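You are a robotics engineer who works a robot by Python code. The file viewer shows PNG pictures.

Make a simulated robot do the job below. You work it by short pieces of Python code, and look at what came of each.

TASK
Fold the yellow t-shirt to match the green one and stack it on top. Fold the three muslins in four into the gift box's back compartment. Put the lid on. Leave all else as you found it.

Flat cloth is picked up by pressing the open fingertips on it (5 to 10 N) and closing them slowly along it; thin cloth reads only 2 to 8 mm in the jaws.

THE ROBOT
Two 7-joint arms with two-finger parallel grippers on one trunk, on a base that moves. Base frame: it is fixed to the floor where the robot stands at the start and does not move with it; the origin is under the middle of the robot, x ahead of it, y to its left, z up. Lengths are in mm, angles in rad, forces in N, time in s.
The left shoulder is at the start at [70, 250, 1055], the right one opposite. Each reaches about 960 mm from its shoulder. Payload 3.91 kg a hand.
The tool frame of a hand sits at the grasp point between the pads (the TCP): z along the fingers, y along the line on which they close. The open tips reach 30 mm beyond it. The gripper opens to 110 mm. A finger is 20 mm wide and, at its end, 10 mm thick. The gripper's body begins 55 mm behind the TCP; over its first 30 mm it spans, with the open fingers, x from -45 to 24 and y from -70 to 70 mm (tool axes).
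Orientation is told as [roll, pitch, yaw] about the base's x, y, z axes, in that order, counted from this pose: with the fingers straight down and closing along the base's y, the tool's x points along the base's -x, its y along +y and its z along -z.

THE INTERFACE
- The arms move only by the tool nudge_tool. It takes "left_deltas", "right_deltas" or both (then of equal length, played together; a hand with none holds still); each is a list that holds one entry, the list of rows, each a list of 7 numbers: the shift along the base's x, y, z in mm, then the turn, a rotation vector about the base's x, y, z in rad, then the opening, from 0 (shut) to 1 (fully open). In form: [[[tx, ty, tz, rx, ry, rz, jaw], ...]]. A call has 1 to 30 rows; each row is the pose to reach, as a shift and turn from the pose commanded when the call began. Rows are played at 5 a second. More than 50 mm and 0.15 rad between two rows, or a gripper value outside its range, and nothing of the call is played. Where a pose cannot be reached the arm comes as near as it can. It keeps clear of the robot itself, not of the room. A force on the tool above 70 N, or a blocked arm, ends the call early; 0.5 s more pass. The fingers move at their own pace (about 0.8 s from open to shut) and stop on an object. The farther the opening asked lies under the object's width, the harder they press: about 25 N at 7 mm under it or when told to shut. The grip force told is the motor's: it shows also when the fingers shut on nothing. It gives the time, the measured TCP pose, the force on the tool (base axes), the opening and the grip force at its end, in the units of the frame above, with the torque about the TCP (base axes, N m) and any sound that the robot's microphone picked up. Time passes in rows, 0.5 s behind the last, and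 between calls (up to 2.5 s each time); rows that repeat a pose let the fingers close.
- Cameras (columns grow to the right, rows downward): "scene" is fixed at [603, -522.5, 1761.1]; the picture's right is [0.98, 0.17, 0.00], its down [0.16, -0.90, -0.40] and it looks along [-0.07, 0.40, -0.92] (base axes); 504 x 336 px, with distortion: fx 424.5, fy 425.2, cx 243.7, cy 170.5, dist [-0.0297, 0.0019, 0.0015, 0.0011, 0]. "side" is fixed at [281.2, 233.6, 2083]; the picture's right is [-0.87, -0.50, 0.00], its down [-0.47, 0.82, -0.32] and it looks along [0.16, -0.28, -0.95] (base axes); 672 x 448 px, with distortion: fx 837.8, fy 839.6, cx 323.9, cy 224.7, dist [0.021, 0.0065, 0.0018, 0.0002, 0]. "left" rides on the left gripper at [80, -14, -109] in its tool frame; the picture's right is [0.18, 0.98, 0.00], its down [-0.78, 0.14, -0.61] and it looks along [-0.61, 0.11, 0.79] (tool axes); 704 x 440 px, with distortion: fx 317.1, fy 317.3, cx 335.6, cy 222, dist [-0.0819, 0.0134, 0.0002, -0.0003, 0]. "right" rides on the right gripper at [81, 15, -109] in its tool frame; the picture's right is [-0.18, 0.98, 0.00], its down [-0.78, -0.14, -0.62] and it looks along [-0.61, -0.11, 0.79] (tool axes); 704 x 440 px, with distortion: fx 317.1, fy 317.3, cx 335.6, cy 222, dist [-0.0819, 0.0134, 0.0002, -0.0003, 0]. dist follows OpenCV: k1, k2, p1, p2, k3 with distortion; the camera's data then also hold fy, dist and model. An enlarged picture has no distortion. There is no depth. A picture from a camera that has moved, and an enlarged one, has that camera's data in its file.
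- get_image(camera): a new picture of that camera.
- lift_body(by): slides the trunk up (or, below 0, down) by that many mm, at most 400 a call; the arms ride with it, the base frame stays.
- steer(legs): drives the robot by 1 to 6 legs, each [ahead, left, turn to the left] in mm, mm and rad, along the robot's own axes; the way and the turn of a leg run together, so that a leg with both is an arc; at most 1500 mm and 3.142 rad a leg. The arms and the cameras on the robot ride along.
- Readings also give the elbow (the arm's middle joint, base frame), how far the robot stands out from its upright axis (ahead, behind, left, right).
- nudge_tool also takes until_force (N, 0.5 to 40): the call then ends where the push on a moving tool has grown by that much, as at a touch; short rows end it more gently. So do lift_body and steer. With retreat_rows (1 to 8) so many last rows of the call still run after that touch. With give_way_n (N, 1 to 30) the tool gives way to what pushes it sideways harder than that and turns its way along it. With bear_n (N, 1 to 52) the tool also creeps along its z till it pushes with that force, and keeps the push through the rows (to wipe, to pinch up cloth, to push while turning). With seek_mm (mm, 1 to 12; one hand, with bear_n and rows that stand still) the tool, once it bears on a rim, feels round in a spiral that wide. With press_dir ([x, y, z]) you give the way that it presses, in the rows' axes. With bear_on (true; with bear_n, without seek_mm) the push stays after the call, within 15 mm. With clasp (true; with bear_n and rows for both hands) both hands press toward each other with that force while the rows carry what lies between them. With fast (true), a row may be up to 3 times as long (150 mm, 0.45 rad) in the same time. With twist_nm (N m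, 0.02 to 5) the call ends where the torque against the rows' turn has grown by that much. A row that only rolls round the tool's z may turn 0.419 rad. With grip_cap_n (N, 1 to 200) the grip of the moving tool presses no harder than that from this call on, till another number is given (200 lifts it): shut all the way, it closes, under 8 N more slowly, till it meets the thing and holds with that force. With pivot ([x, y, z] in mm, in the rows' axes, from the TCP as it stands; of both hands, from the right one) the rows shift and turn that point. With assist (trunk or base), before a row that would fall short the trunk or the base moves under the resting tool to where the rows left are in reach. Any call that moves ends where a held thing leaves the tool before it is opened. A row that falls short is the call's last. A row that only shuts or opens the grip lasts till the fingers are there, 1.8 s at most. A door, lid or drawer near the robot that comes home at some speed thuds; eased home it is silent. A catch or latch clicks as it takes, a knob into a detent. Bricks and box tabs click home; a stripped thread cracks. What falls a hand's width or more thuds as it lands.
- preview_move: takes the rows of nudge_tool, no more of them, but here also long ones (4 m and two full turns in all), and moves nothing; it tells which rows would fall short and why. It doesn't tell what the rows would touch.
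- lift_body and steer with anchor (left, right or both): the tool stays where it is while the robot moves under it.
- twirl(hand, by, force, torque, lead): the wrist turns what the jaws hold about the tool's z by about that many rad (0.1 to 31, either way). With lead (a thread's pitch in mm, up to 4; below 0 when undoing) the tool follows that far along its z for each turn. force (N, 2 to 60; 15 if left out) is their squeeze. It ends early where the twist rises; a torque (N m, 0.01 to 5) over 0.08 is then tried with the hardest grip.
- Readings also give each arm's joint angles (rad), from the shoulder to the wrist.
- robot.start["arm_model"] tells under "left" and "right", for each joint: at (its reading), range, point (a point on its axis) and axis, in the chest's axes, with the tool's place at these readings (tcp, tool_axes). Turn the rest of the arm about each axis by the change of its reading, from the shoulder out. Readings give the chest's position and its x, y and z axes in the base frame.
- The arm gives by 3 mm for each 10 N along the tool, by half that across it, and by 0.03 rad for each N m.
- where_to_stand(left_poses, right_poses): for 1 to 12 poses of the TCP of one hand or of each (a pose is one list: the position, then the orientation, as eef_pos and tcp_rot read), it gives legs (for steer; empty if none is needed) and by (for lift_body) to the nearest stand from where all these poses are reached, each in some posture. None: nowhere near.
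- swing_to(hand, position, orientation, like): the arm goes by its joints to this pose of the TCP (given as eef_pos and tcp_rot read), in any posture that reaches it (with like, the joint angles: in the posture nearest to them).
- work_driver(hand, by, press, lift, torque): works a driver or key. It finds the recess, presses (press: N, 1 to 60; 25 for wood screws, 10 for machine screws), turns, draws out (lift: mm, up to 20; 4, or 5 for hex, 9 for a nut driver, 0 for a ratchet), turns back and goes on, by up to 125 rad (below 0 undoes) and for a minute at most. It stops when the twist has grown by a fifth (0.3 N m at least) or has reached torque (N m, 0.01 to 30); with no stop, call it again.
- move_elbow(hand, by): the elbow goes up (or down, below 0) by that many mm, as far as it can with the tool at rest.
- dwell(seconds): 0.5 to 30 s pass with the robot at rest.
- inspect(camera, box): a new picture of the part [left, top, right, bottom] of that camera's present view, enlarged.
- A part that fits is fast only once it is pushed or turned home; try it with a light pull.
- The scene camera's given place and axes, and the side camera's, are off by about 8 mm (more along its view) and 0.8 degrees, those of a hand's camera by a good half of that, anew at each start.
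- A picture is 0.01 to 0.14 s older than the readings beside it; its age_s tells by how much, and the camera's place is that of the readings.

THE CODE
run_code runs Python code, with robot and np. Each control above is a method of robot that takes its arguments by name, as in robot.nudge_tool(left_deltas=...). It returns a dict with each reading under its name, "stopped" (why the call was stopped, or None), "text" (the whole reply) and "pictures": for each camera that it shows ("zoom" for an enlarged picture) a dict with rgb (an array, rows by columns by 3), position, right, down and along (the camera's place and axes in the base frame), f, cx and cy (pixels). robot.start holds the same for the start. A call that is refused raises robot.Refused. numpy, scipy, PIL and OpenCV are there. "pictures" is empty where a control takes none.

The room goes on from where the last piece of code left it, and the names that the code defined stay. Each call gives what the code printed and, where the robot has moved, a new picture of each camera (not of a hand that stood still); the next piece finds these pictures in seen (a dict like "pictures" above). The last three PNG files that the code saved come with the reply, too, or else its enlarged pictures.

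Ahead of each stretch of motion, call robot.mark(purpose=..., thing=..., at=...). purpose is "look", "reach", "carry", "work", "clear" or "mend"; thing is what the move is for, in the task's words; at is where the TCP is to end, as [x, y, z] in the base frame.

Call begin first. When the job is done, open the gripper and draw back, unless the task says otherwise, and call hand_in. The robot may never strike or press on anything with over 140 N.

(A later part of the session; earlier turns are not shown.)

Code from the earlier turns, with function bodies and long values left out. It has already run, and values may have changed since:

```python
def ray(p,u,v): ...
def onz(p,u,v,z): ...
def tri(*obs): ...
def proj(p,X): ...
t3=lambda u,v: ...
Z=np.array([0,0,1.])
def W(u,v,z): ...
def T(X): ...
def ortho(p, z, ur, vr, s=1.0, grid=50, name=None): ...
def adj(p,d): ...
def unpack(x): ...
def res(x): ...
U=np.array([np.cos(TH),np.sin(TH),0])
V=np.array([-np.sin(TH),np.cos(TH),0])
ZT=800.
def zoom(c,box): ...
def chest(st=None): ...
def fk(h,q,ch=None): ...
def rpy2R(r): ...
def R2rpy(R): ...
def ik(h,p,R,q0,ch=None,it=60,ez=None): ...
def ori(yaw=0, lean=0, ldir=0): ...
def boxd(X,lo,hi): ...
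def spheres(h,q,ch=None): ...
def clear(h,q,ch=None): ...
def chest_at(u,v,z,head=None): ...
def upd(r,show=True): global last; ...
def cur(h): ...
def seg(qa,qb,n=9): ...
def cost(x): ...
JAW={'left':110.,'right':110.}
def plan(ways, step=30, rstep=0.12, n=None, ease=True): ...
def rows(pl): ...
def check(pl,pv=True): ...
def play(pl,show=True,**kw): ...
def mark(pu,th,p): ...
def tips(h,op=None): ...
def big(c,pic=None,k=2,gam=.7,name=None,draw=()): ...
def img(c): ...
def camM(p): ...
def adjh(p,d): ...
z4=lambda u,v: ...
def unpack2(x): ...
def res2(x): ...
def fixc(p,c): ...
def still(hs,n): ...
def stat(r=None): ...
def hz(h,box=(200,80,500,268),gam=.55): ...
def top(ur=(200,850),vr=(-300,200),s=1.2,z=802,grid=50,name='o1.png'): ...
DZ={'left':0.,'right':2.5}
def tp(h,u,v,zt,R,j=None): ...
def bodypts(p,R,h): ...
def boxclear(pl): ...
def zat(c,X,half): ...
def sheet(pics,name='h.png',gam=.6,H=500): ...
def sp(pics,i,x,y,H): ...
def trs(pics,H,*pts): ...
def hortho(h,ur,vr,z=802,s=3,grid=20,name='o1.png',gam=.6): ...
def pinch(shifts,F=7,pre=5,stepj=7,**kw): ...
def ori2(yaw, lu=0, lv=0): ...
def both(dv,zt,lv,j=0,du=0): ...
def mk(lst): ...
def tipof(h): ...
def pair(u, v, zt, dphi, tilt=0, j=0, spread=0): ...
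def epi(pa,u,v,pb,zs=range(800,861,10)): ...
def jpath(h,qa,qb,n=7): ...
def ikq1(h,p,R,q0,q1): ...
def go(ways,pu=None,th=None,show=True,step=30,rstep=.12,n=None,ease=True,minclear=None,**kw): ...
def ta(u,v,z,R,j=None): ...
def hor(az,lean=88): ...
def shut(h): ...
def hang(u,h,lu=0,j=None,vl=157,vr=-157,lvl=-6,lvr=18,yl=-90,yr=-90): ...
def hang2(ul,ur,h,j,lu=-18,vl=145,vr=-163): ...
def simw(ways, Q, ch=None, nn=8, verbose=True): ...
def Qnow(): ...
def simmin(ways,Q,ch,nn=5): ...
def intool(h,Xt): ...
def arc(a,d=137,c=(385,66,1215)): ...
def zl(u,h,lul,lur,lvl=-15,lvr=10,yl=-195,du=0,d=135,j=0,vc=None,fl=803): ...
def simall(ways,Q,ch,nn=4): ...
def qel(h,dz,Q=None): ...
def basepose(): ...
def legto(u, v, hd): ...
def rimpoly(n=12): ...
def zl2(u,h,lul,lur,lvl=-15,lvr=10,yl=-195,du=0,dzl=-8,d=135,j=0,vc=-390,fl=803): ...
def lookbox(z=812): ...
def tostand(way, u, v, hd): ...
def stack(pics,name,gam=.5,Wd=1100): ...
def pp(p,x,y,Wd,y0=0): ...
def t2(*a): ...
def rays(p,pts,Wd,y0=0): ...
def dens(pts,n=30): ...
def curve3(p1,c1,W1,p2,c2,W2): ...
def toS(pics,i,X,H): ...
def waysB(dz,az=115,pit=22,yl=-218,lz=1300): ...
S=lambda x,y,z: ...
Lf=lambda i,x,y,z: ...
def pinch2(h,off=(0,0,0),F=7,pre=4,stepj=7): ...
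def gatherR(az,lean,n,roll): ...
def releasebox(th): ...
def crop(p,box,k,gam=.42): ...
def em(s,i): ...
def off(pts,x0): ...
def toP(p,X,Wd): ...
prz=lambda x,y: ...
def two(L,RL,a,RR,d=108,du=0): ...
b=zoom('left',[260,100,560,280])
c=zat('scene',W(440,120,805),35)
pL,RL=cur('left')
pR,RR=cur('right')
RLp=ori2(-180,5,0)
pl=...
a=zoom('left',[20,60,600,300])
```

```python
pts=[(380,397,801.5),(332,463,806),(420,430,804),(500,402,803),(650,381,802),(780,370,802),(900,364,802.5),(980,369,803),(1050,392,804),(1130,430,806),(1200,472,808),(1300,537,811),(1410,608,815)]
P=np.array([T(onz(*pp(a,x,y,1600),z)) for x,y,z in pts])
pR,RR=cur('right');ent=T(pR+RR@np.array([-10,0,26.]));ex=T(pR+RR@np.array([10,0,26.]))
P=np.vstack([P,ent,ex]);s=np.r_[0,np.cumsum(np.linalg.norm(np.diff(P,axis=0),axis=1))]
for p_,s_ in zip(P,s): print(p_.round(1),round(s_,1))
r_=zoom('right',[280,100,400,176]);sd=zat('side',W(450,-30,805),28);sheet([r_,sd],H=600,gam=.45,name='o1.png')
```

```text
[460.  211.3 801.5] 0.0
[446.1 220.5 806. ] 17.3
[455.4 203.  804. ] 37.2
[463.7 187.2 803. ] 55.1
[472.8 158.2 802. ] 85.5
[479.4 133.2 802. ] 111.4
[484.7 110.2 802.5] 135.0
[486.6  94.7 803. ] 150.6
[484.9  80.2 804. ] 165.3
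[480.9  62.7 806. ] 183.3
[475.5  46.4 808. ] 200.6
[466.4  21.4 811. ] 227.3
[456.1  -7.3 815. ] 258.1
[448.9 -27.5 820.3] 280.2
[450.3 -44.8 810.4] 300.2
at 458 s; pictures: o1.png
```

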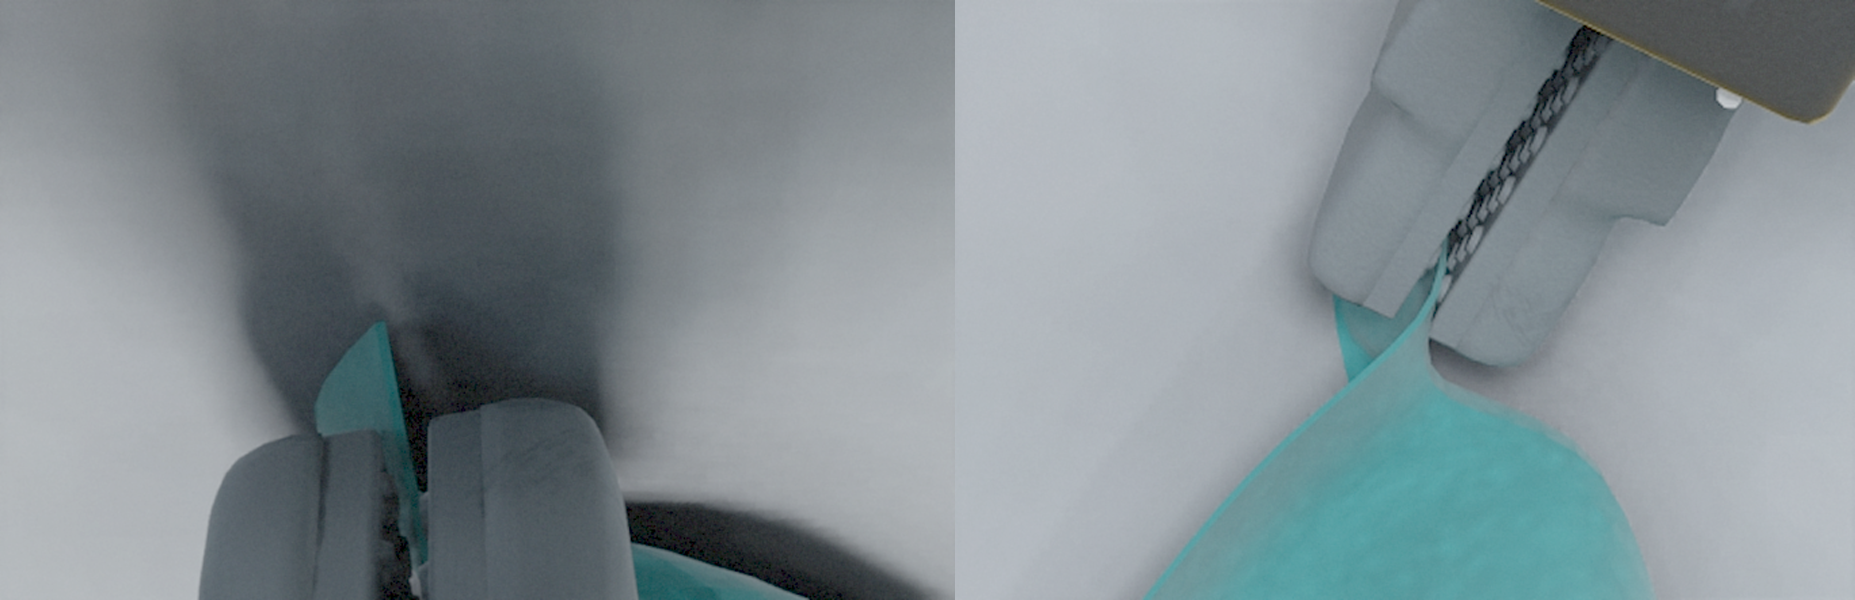

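```python
pR,RR=cur('right')
pl=plan({'left':[ta(462,101,815,RLp,30),ta(470,94,812,RLp,30),ta(473,91,806,RLp,30)],
 'right':[(pR-RR[:,2]*4,RR,22),(pR-RR[:,2]*22+Z*6,RR,30),(pR-RR[:,2]*45+Z*30-U*8,RR,40)]},step=14)
pl['right']=[(pR,RR,16),(pR,RR,20)]+pl['right'];pl['left']=[(*cur('left'),30)]*2+pl['left']
t=check(pl);mark('reach','teal muslin',pl['left'][-1][0]);play(pl)
hortho('left',(400,540),(-70,260),802.5,3,20,'o1.png',gam=.4)
```

```text
chk left 9 rows {'shelf': 93, 'wall': 249, 'box': 273, 'table': 88, 'lid': 111} err 0.0 q [ 1.46  0.54 -1.76  1.89  1.32 -1.36 -1.74]
 chk right 9 rows {'shelf': 131, 'wall': 321, 'box': 48, 'table': 63, 'lid': 165} err 0.0 q [ 1.94  0.67 -2.24  2.2   1.23 -0.52  0.1 ]
 arms apart 74
 pv: every row is in reach
L uvz [470.9  90.1 835.4] z [ 0.09 -0.   -1.  ] x [ 1.   -0.    0.09] F [ 0.3  0.8 -0.4] op 29.3 g 0.1 
   q [ 1.48  0.54 -1.77  1.9   1.32 -1.35 -1.73] elb [ 365.  442. 1106.] [96, 252, 272, 89, 109]
R uvz [426.2 -71.2 903.9] z [ 0.23  0.5  -0.84] x [ 0.06 -0.87 -0.5 ] F [-0.7  0.3 -0.3] op 38.4 g 0.0 
   q [ 1.91  0.69 -2.2   2.21  1.21 -0.55  0.1 ] elb [ 317. -487. 1237.] [133, 342, 75, 132, 166]
chest [ -53.    5. 1143.] t 461.6
at 462 s; pictures: scene, right, left, side, o1.png
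```

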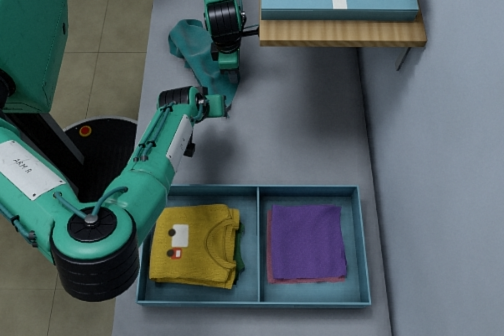

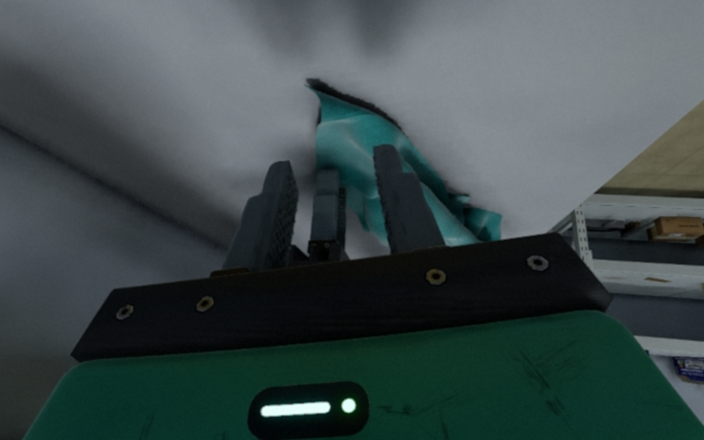

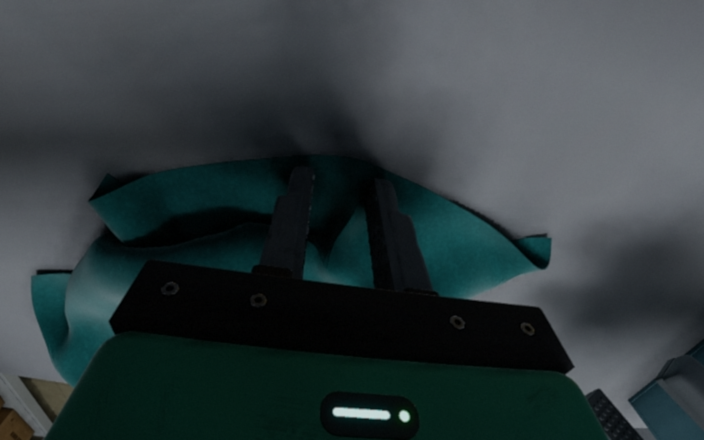

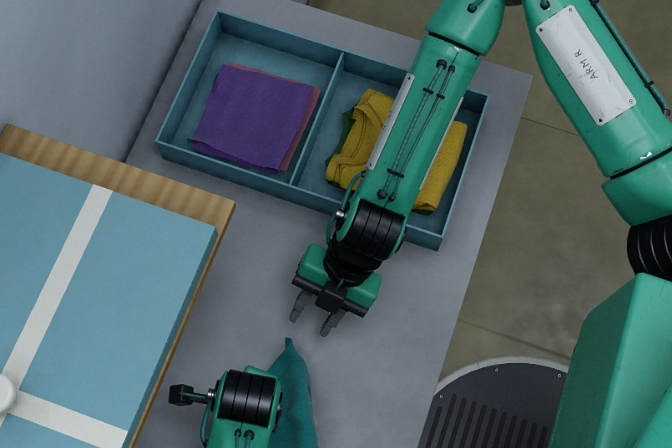

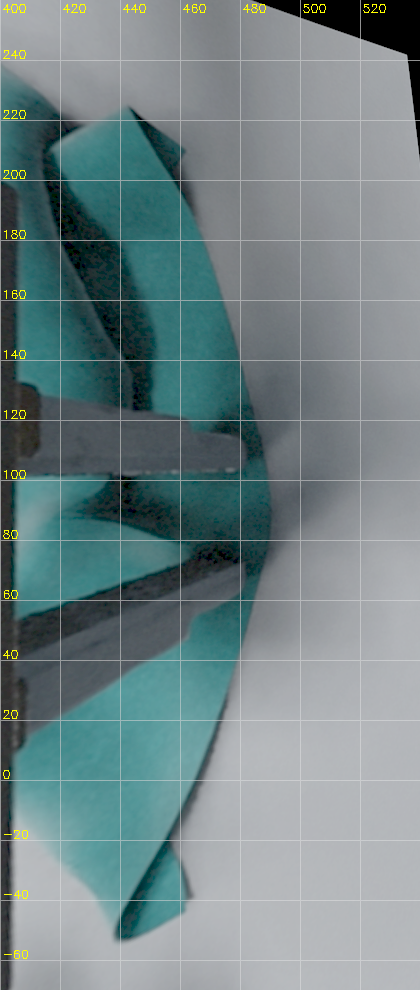

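```python
mark('work','teal muslin',cur('left')[0]-Z*5)
pinch({'left':U*2})
a=zoom('left',[20,60,600,300]);stack([a],'o2.png',gam=.4,Wd=1500)
```

```text
L uvz [472.8  89.6 832.2] z [ 0.09 -0.   -1.  ] x [1.   0.   0.09] F [-0.2 -0.4  7.5] op 8.4 g 23.4 
   q [ 1.47  0.53 -1.77  1.89  1.31 -1.34 -1.73] elb [ 366.  441. 1103.] [97, 251, 271, 85, 111]
R uvz [425.8 -71.4 904.1] z [ 0.23  0.5  -0.84] x [ 0.07 -0.87 -0.5 ] F [-0.9  0.2 -0.2] op 38.4 g 0.1 
   q [ 1.91  0.69 -2.2   2.21  1.21 -0.55  0.1 ] elb [ 317. -487. 1237.] [133, 343, 75, 132, 167]
chest [ -53.    5. 1143.] t 464.3
at 464 s; pictures: scene, left, side, o2.png
```

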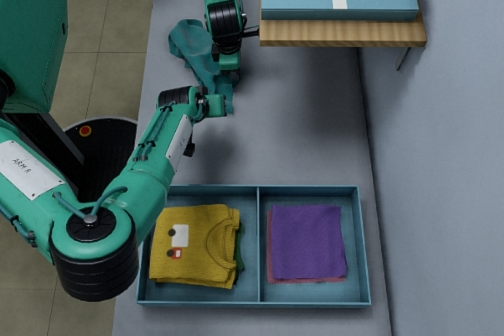

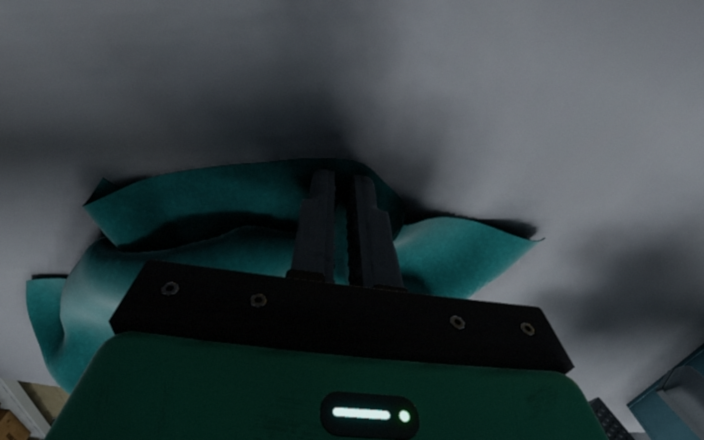

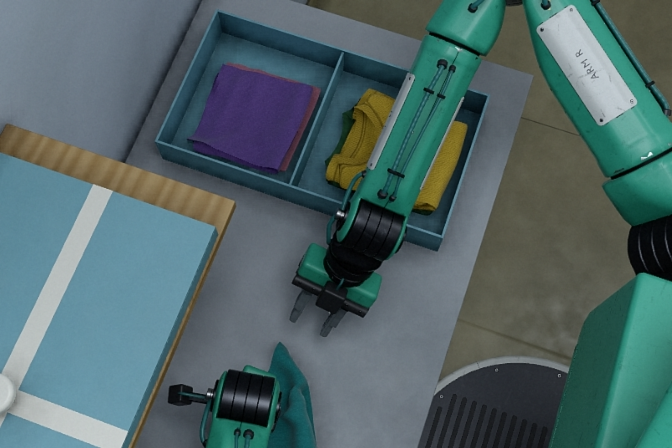

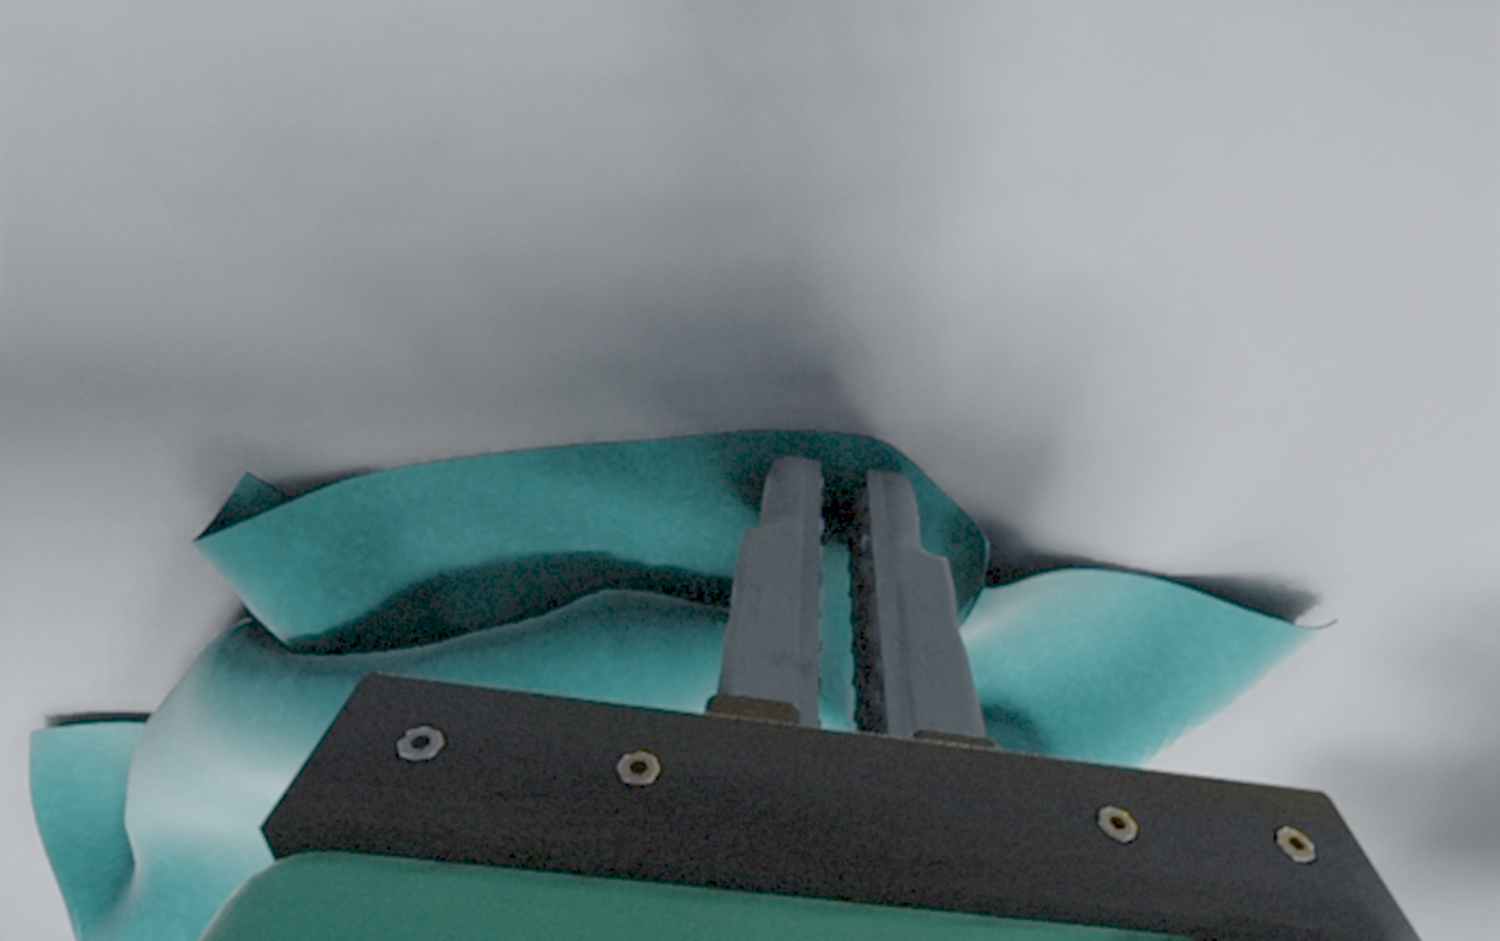

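```python
a=zoom('left',[280,140,430,240]);b=zoom('right',[270,110,410,230]);c=zat('scene',W(470,80,805),24)
sheet([a,c],H=600,gam=.35,name='o1.png');sheet([b],H=700,gam=.45,name='o2.png')
```

```text
at 464 s; pictures: o1.png, o2.png
```

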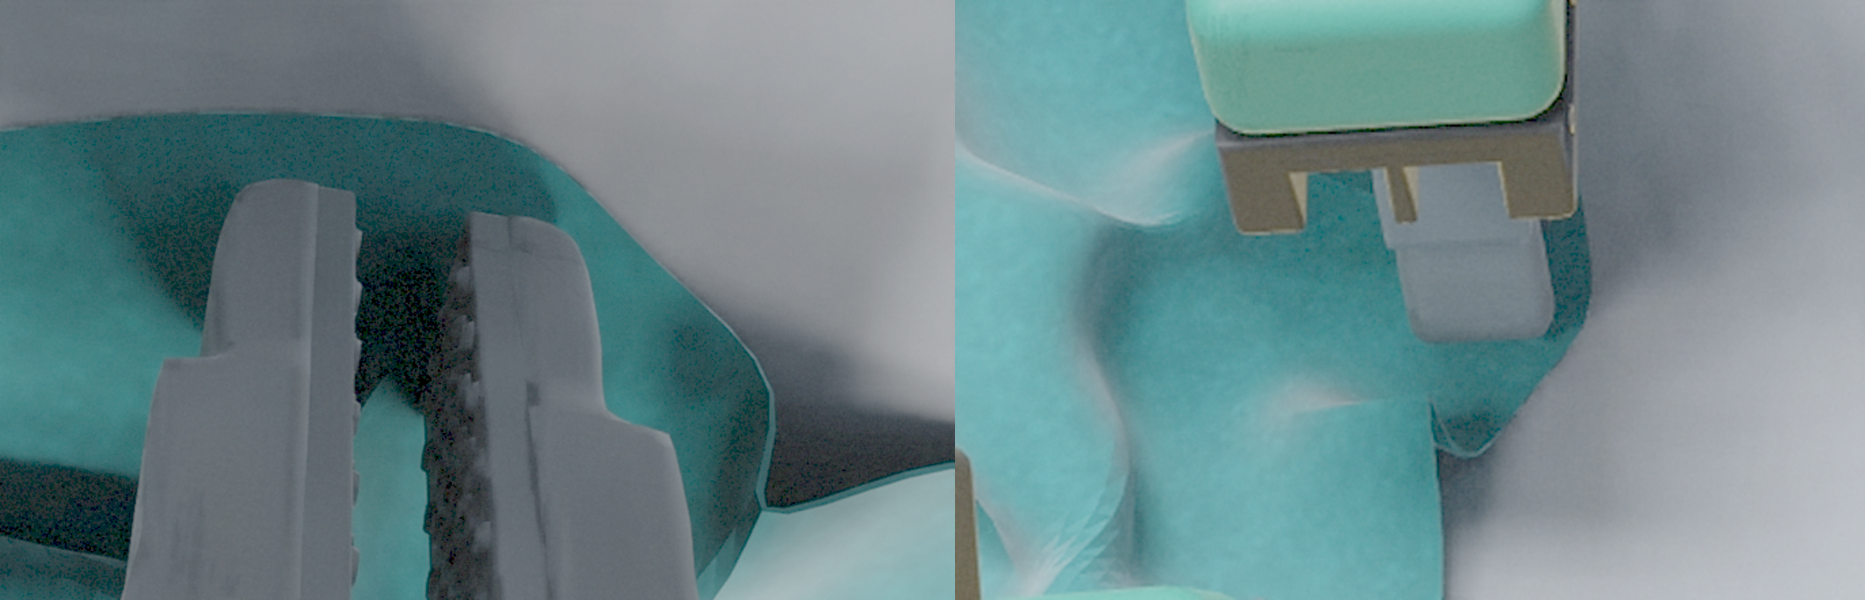

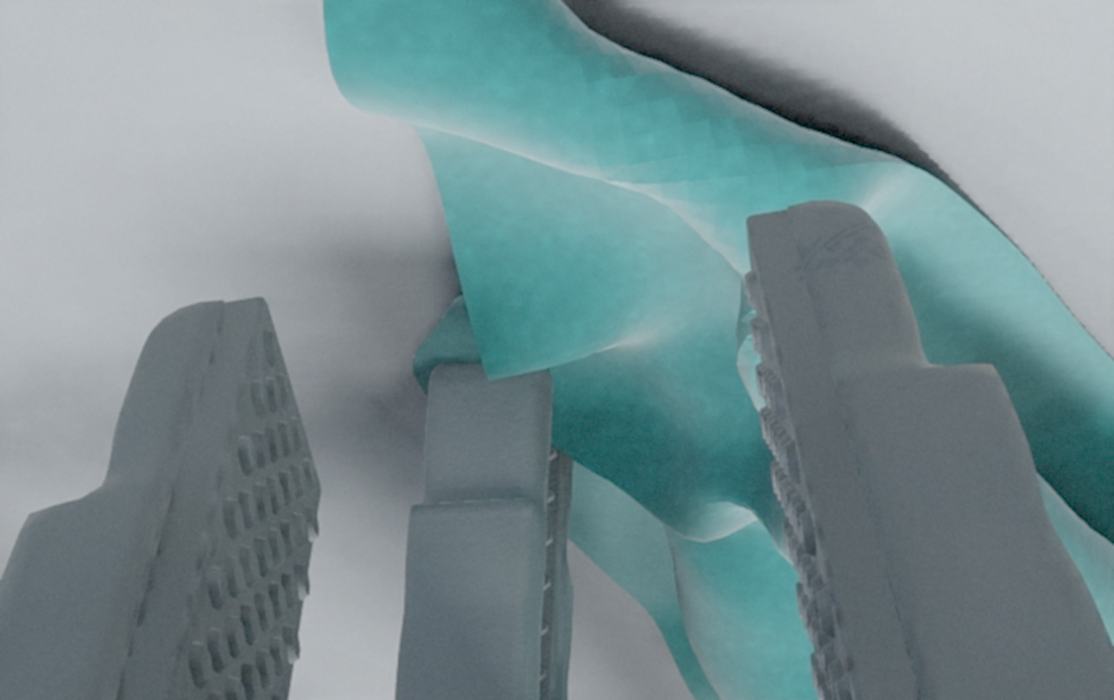

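```python
go({'left':[ta(474,90,812,RLp,0),ta(466,90,836,RLp,0)]},'carry','teal muslin',step=10)
a=zoom('left',[250,110,460,250]);b=zoom('right',[250,110,430,260]);c=zat('scene',W(465,80,825),30)
sheet([a,c],H=600,gam=.4,name='o1.png');sheet([b],H=700,gam=.45,name='o2.png')
```

```text
chk left 4 rows {'shelf': 77, 'wall': 248, 'box': 272, 'table': 93, 'lid': 98} err 0.0 q [ 1.51  0.55 -1.74  1.93  1.37 -1.39 -1.73]
 arms apart 94
 pv: every row is in reach
L uvz [464.4  90.5 862.3] z [ 0.08  0.   -1.  ] x [ 1.   -0.01  0.08] F [ 0.5  0.  -0.3] op 1.9 g 6.9 
   q [ 1.51  0.55 -1.74  1.94  1.36 -1.39 -1.73] elb [ 365.  445. 1119.] [80, 258, 276, 116, 100]
R uvz [426.  -71.3 904.1] z [ 0.23  0.5  -0.84] x [ 0.07 -0.87 -0.5 ] F [-0.8  0.2 -0.4] op 38.4 g 0.0 
   q [ 1.91  0.69 -2.2   2.21  1.21 -0.55  0.1 ] elb [ 317. -487. 1238.] [133, 343, 75, 131, 166]
chest [ -53.    5. 1143.] t 465.6
at 466 s; pictures: scene, left, side, o1.png, o2.png
```

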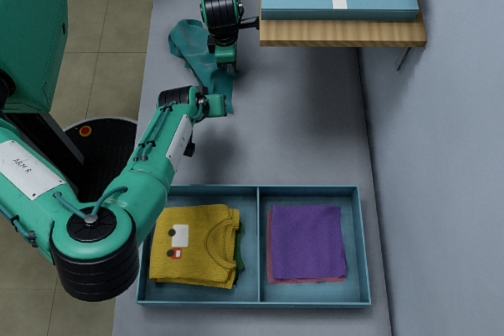

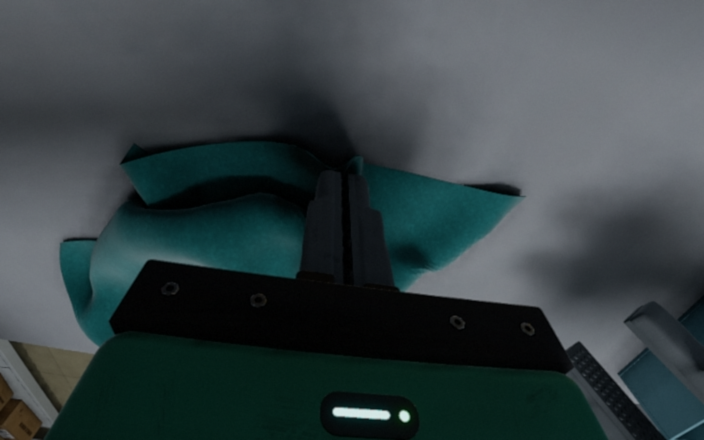

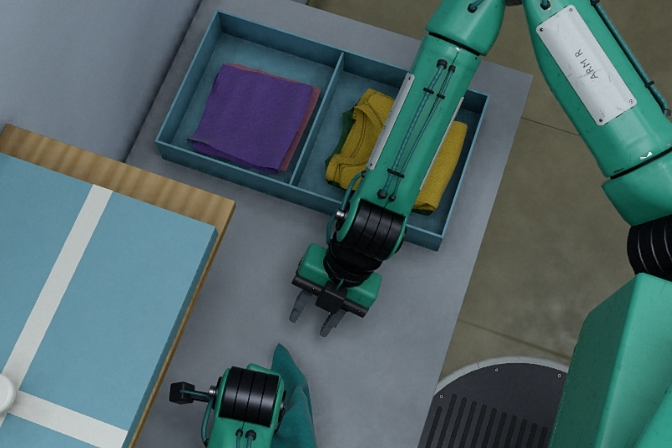

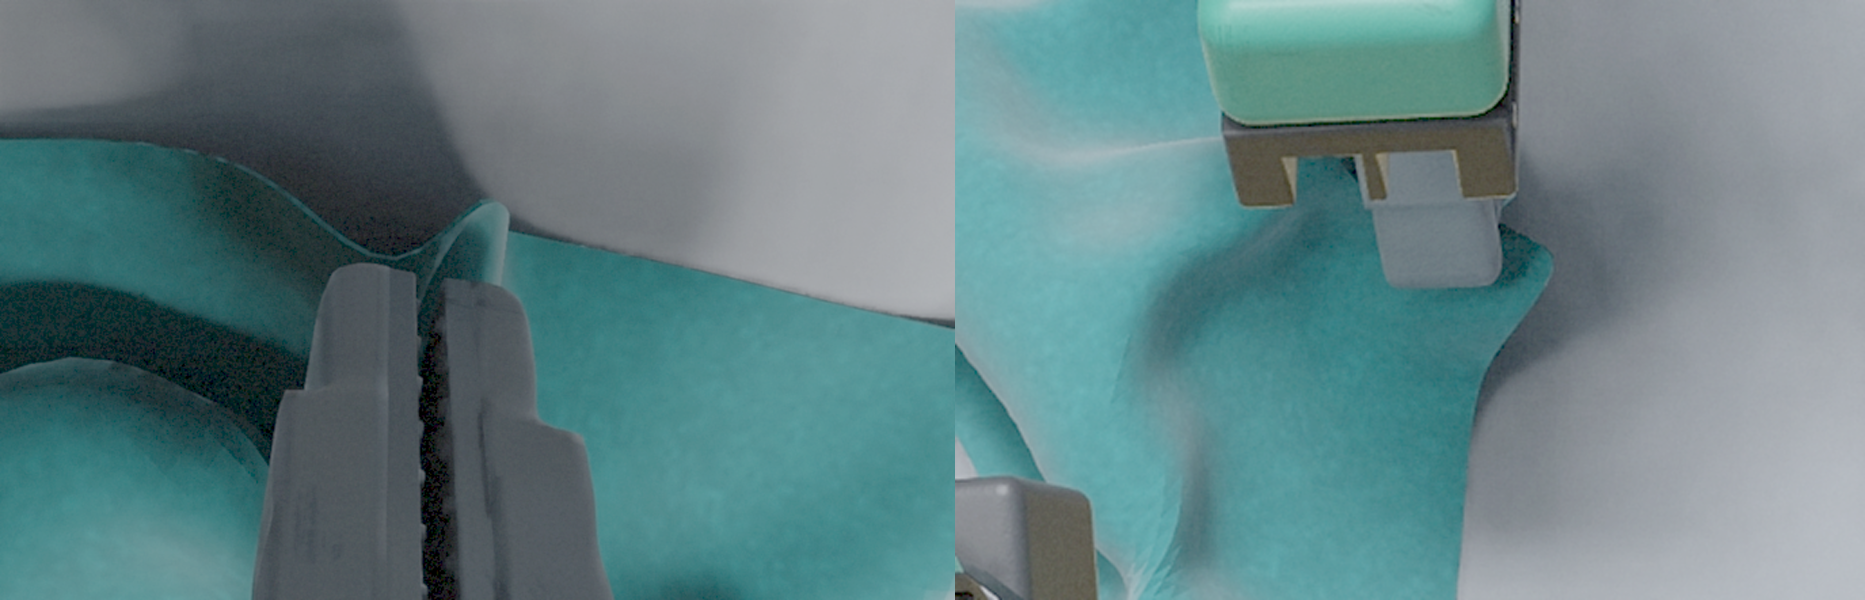

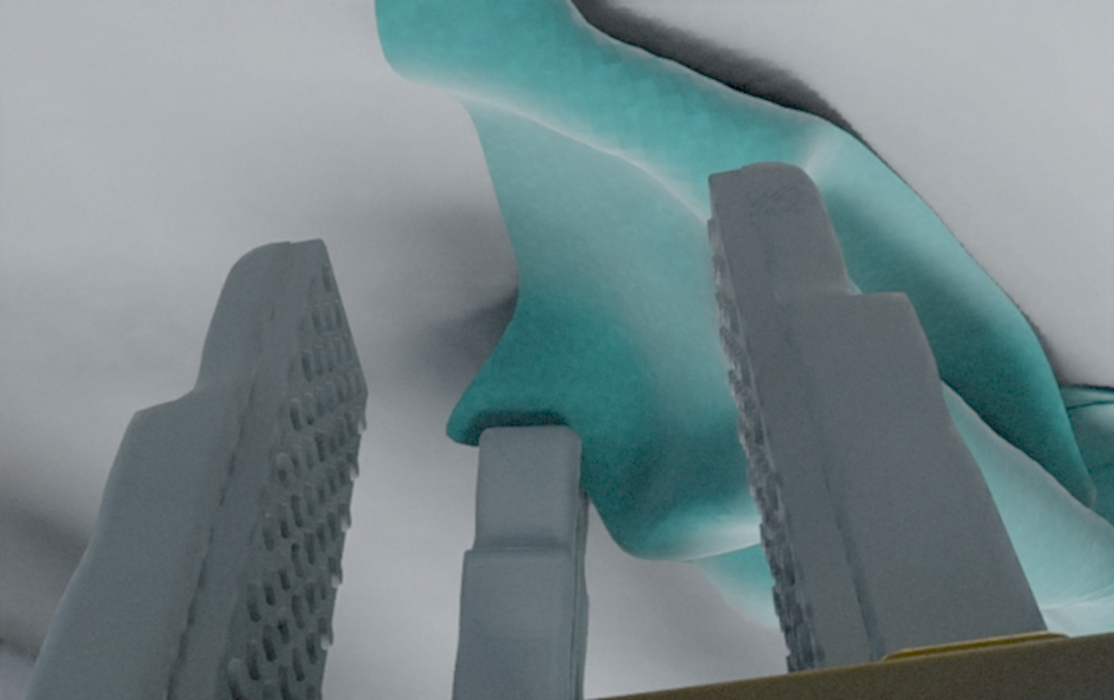

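```python
upd(robot.dwell(seconds=0.5));print(JAW)
a=zoom('left',[300,140,400,203]);sheet([a],H=700,gam=.35,name='o1.png')
```

```text
L uvz [464.2  90.3 862.7] z [ 0.08  0.01 -1.  ] x [ 1.   -0.01  0.08] F [ 0.7 -0.1  0. ] op 1.9 g 7.9 
   q [ 1.51  0.55 -1.74  1.94  1.36 -1.4  -1.73] elb [ 365.  445. 1119.] [79, 258, 276, 116, 100]
R uvz [426.  -71.2 904.1] z [ 0.23  0.5  -0.84] x [ 0.07 -0.87 -0.5 ] F [-1.   0.2 -0.3] op 38.4 g 0.1 
   q [ 1.91  0.69 -2.2   2.21  1.21 -0.55  0.1 ] elb [ 317. -487. 1238.] [133, 343, 75, 131, 166]
chest [ -53.    5. 1143.] t 466.1
{'left': np.float64(0.0), 'right': np.float64(40.0)}
at 466 s; pictures: scene, side, o1.png
```

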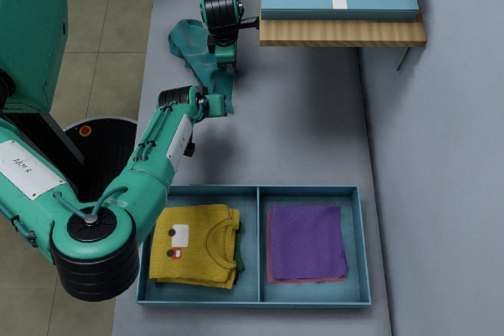

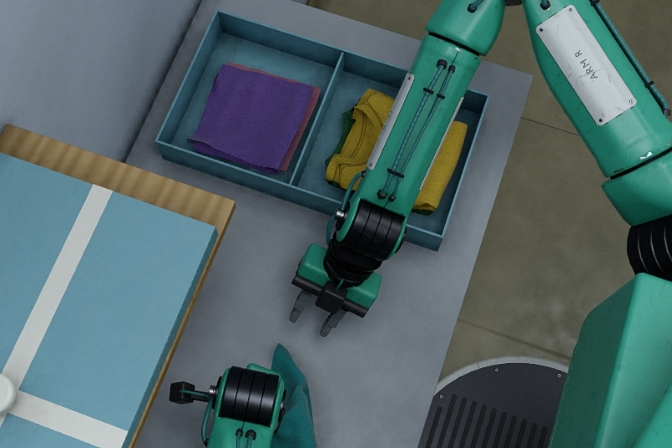

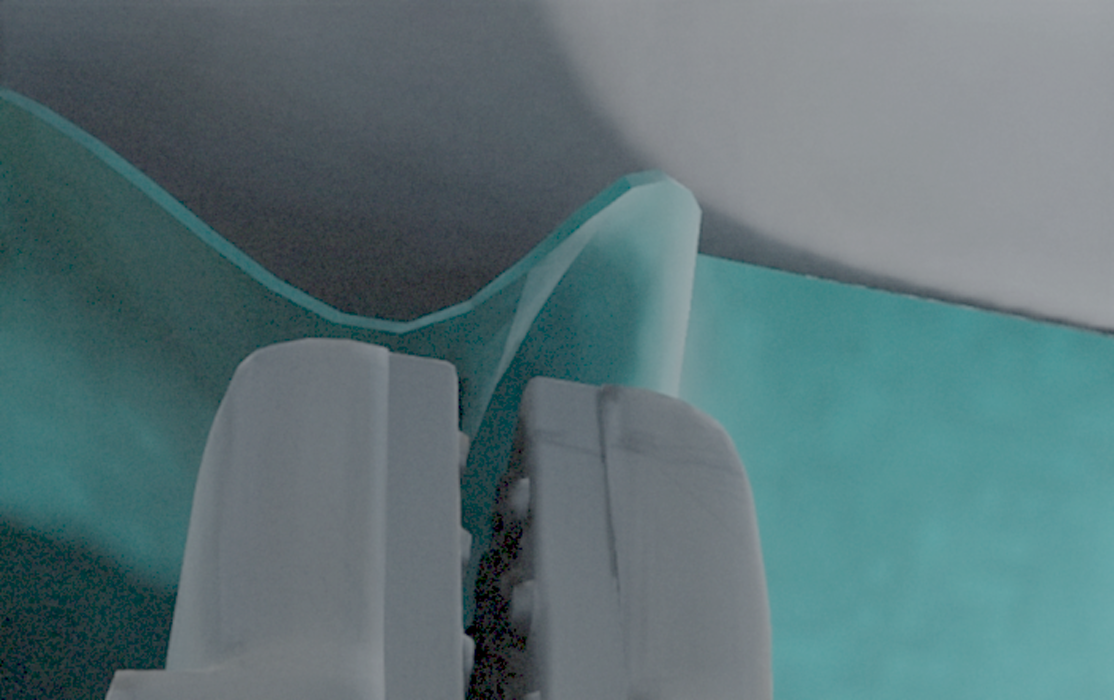

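```python
RL0=ori2(-180,-1,0)
pl=plan({'left':[ta(472,90,814,ori2(-180,2,0),0),ta(476,90,807,RL0,0)]},step=10)
p_,R_,_=pl['left'][-1]
pl['left']+=[(p_,R_,16),(p_,R_,26),(p_+Z*2,R_,32),(p_+Z*3,R_,32)]
t=check(pl);mark('mend','teal muslin',pl['left'][-1][0]);play(pl)
hortho('left',(400,540),(-70,260),802.5,3,20,'o1.png',gam=.4);a=zoom('left',[20,60,600,300]);stack([a],'o2.png',gam=.4,Wd=1600)
```

```text
chk left 8 rows {'shelf': 80, 'wall': 231, 'box': 272, 'table': 91, 'lid': 101} err 0.0 q [ 1.47  0.52 -1.74  1.81  1.45 -1.38 -1.83]
 arms apart 98
 pv: every row is in reach
L uvz [476.2  90.6 839.7] z [-0.02 -0.   -1.  ] x [ 1.    0.   -0.02] F [ 0.4  0.2 -0.6] op 31.9 g 0.0 
   q [ 1.47  0.53 -1.73  1.83  1.44 -1.39 -1.82] elb [ 367.  439. 1103.] [80, 234, 273, 96, 102]
R uvz [426.1 -71.2 904. ] z [ 0.23  0.5  -0.84] x [ 0.07 -0.87 -0.5 ] F [-0.6  0.4 -0.3] op 38.4 g 0.1 
   q [ 1.91  0.69 -2.2   2.21  1.21 -0.55  0.1 ] elb [ 317. -487. 1237.] [133, 343, 75, 131, 166]
chest [ -53.    5. 1143.] t 468.6
at 469 s; pictures: scene, left, side, o1.png, o2.png
```

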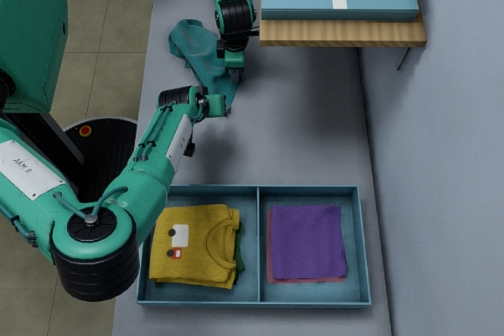

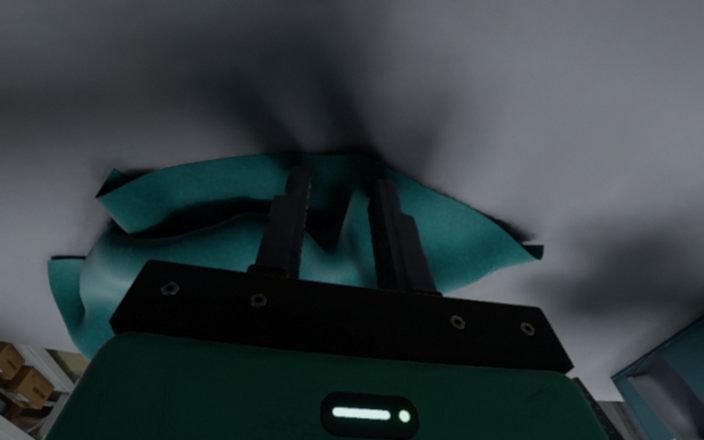

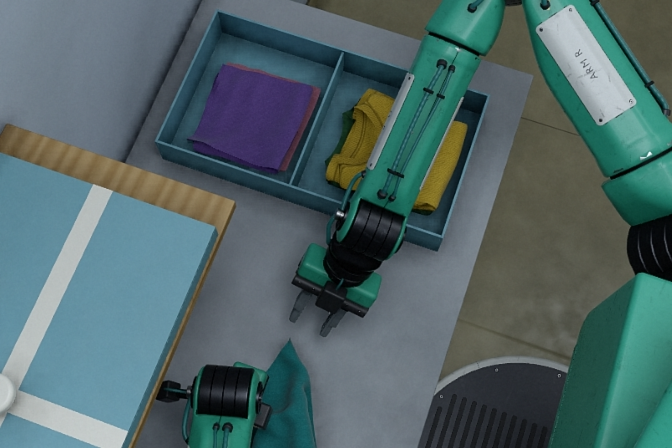

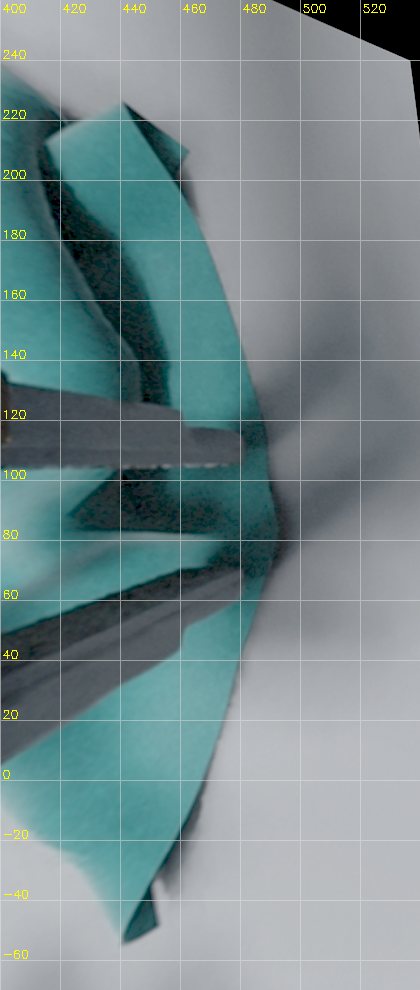

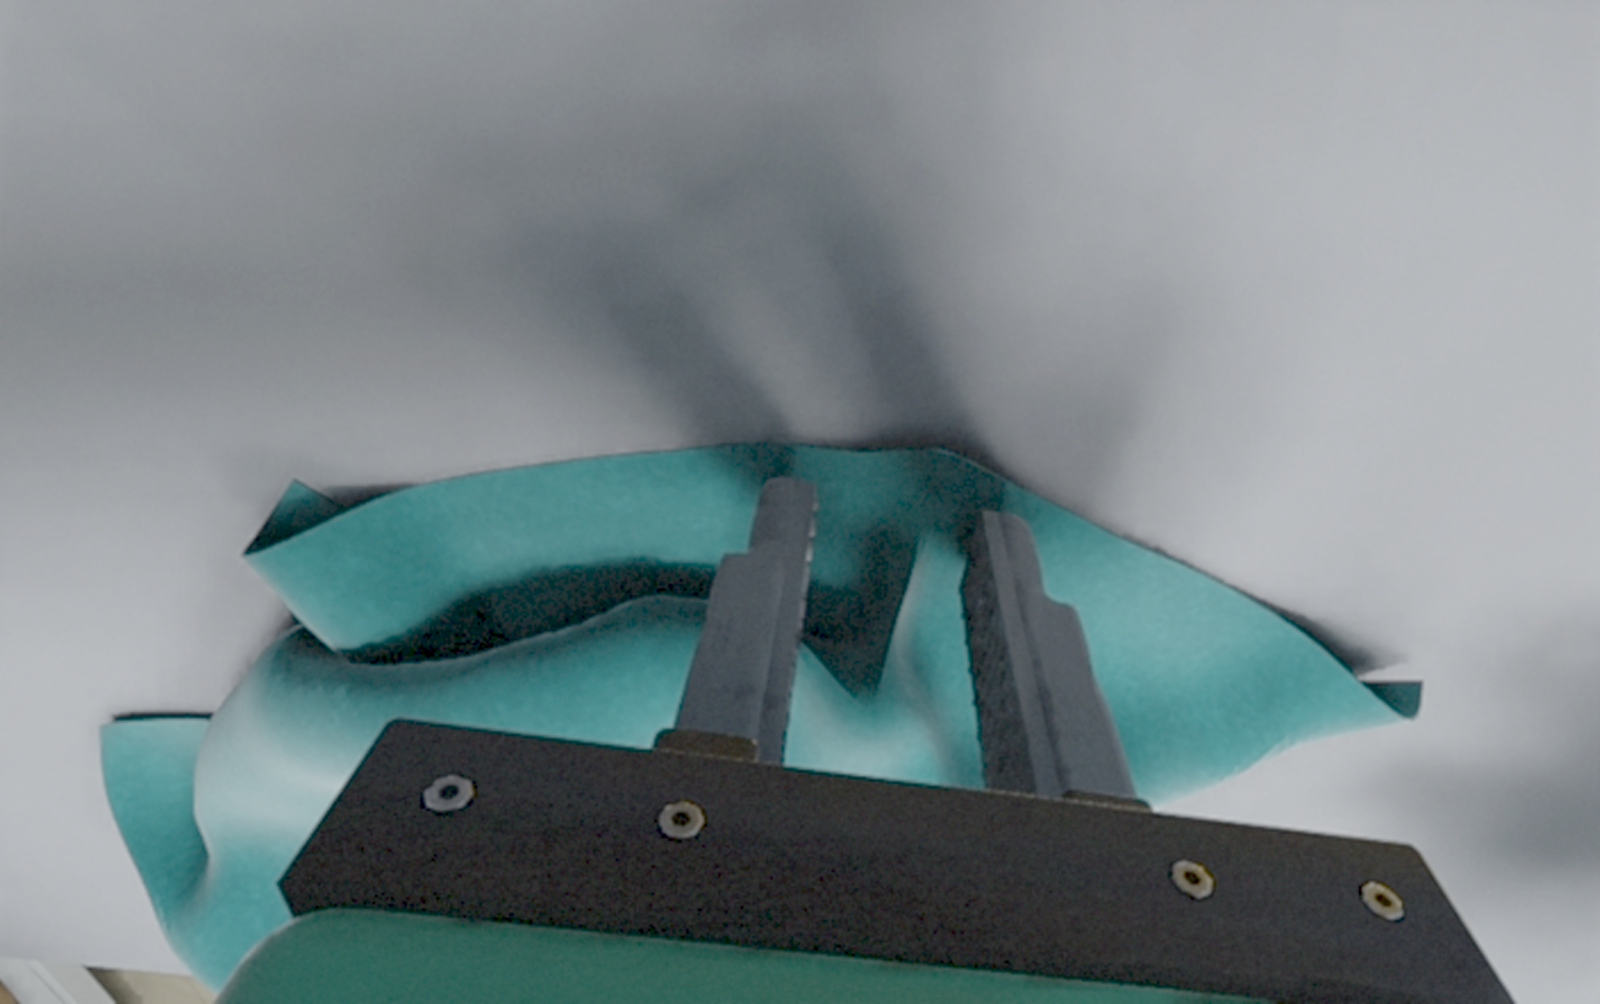

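```python
mark('mend','teal muslin',ta(479,90,802,RL0)[0])
play({'left':[ta(478,90,807,RL0,34),ta(479.5,90,805,RL0,34)]},show=False)
pinch({'left':U*0},F=7,pre=4,stepj=5)
a=zoom('left',[280,130,430,230]);c=zat('scene',W(470,80,805),24)
sheet([a,c],H=600,gam=.35,name='o1.png')
```

```text
L uvz [480.3  89.5 831. ] z [-0.01 -0.   -1.  ] x [ 1.   -0.   -0.01] F [1.2 0.1 7.6] op 4.9 g 2.7 
   q [ 1.45  0.52 -1.74  1.81  1.42 -1.38 -1.83] elb [ 368.  436. 1097.] [86, 230, 272, 87, 107]
R uvz [425.8 -71.3 904.2] z [ 0.23  0.5  -0.84] x [ 0.07 -0.87 -0.5 ] F [-0.6  0.2  0.1] op 38.4 g 0.0 
   q [ 1.91  0.69 -2.2   2.21  1.21 -0.55  0.1 ] elb [ 317. -487. 1237.] [133, 343, 75, 132, 167]
chest [ -53.    5. 1143.] t 477.8
at 478 s; pictures: scene, left, side, o1.png
```

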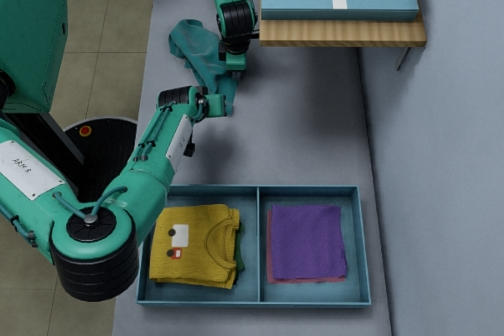

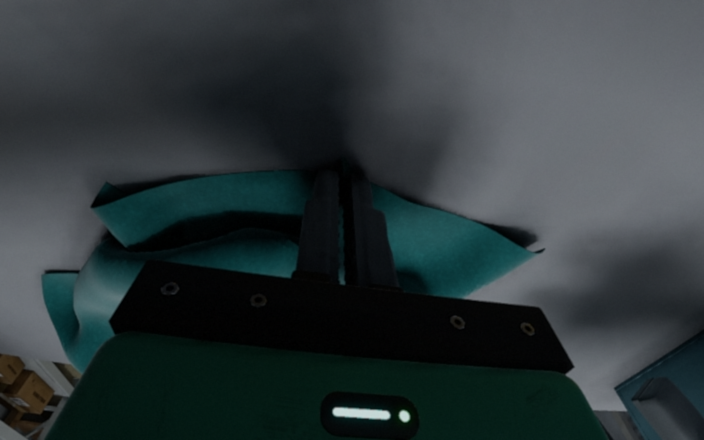

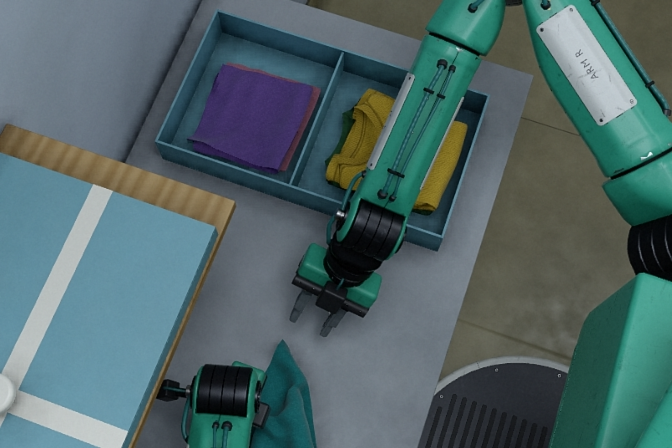

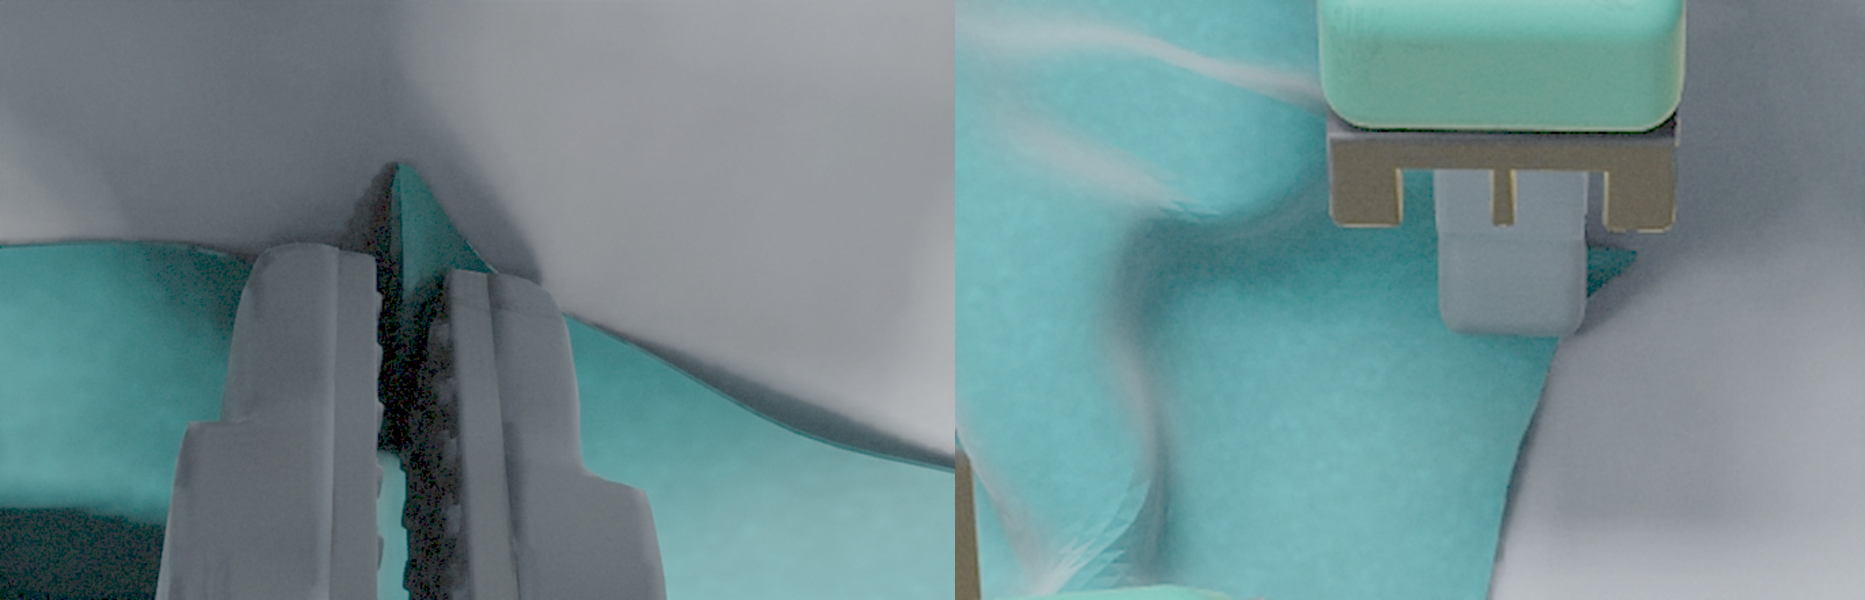

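```python
p_,R_=cur('left')
mark('carry','teal muslin',p_+Z*14)
r=play({'left':[(p_+Z*1.5,R_,0),(p_+Z*3,R_,0),(p_+Z*7,R_,0),(p_+Z*14-U*3,R_,0)]})
print(r['text'][-600:])
a=zoom('left',[280,130,430,230]);c=zat('scene',W(470,80,815),24)
sheet([a,c],H=600,gam=.35,name='o1.png')
```

```text
L uvz [476.8  90.3 842.1] z [-0.01 -0.   -1.  ] x [ 1.    0.01 -0.01] F [ 0.7  0.3 -0.2] op 1.9 g 25.6 
   q [ 1.46  0.53 -1.72  1.83  1.44 -1.4  -1.81] elb [ 367.  439. 1101.] [79, 234, 273, 98, 101]
R uvz [425.9 -71.1 904.3] z [ 0.23  0.5  -0.84] x [ 0.07 -0.87 -0.5 ] F [-0.7  0.5  0. ] op 38.4 g 0.0 
   q [ 1.91  0.69 -2.2   2.21  1.21 -0.55  0.1 ] elb [ 317. -487. 1238.] [133, 343, 75, 131, 166]
chest [ -53.    5. 1143.] t 479.0
 -0.7, 904.3]
right_tcp_rot: [-0.271, -0.52, 1.81]
right_ft_force: [-0.8, 0.4, 0.0]
right_wrist_torque: [-0.12, -0.05, -0.07]
right_opening: 38.4
right_gripper_force: 0.0
right_joint angles: [1.908, 0.689, -2.204, 2.211, 1.213, -0.553, 0.101]
right_elbow: [391.9, -429.0, 1238.1]
left joints allow a turn about the tool's z of: [1.047, -4.887]
trunk travel left (down, up): [-578.0, 362.0]
robot x, y, heading: [-57.3, -2.1, 0.162]
stands out: [640.0, 290.0, 510.0, 580.0]
chest position: [-52.9, -3.4, 1142.8]
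chest axes: [[0.9869, 0.1611, -0.0039], [-0.1611, 0.9869, 0.0002], [0.0038, 0.0004, 1.0]]
at 479 s; pictures: scene, left, side, o1.png
```

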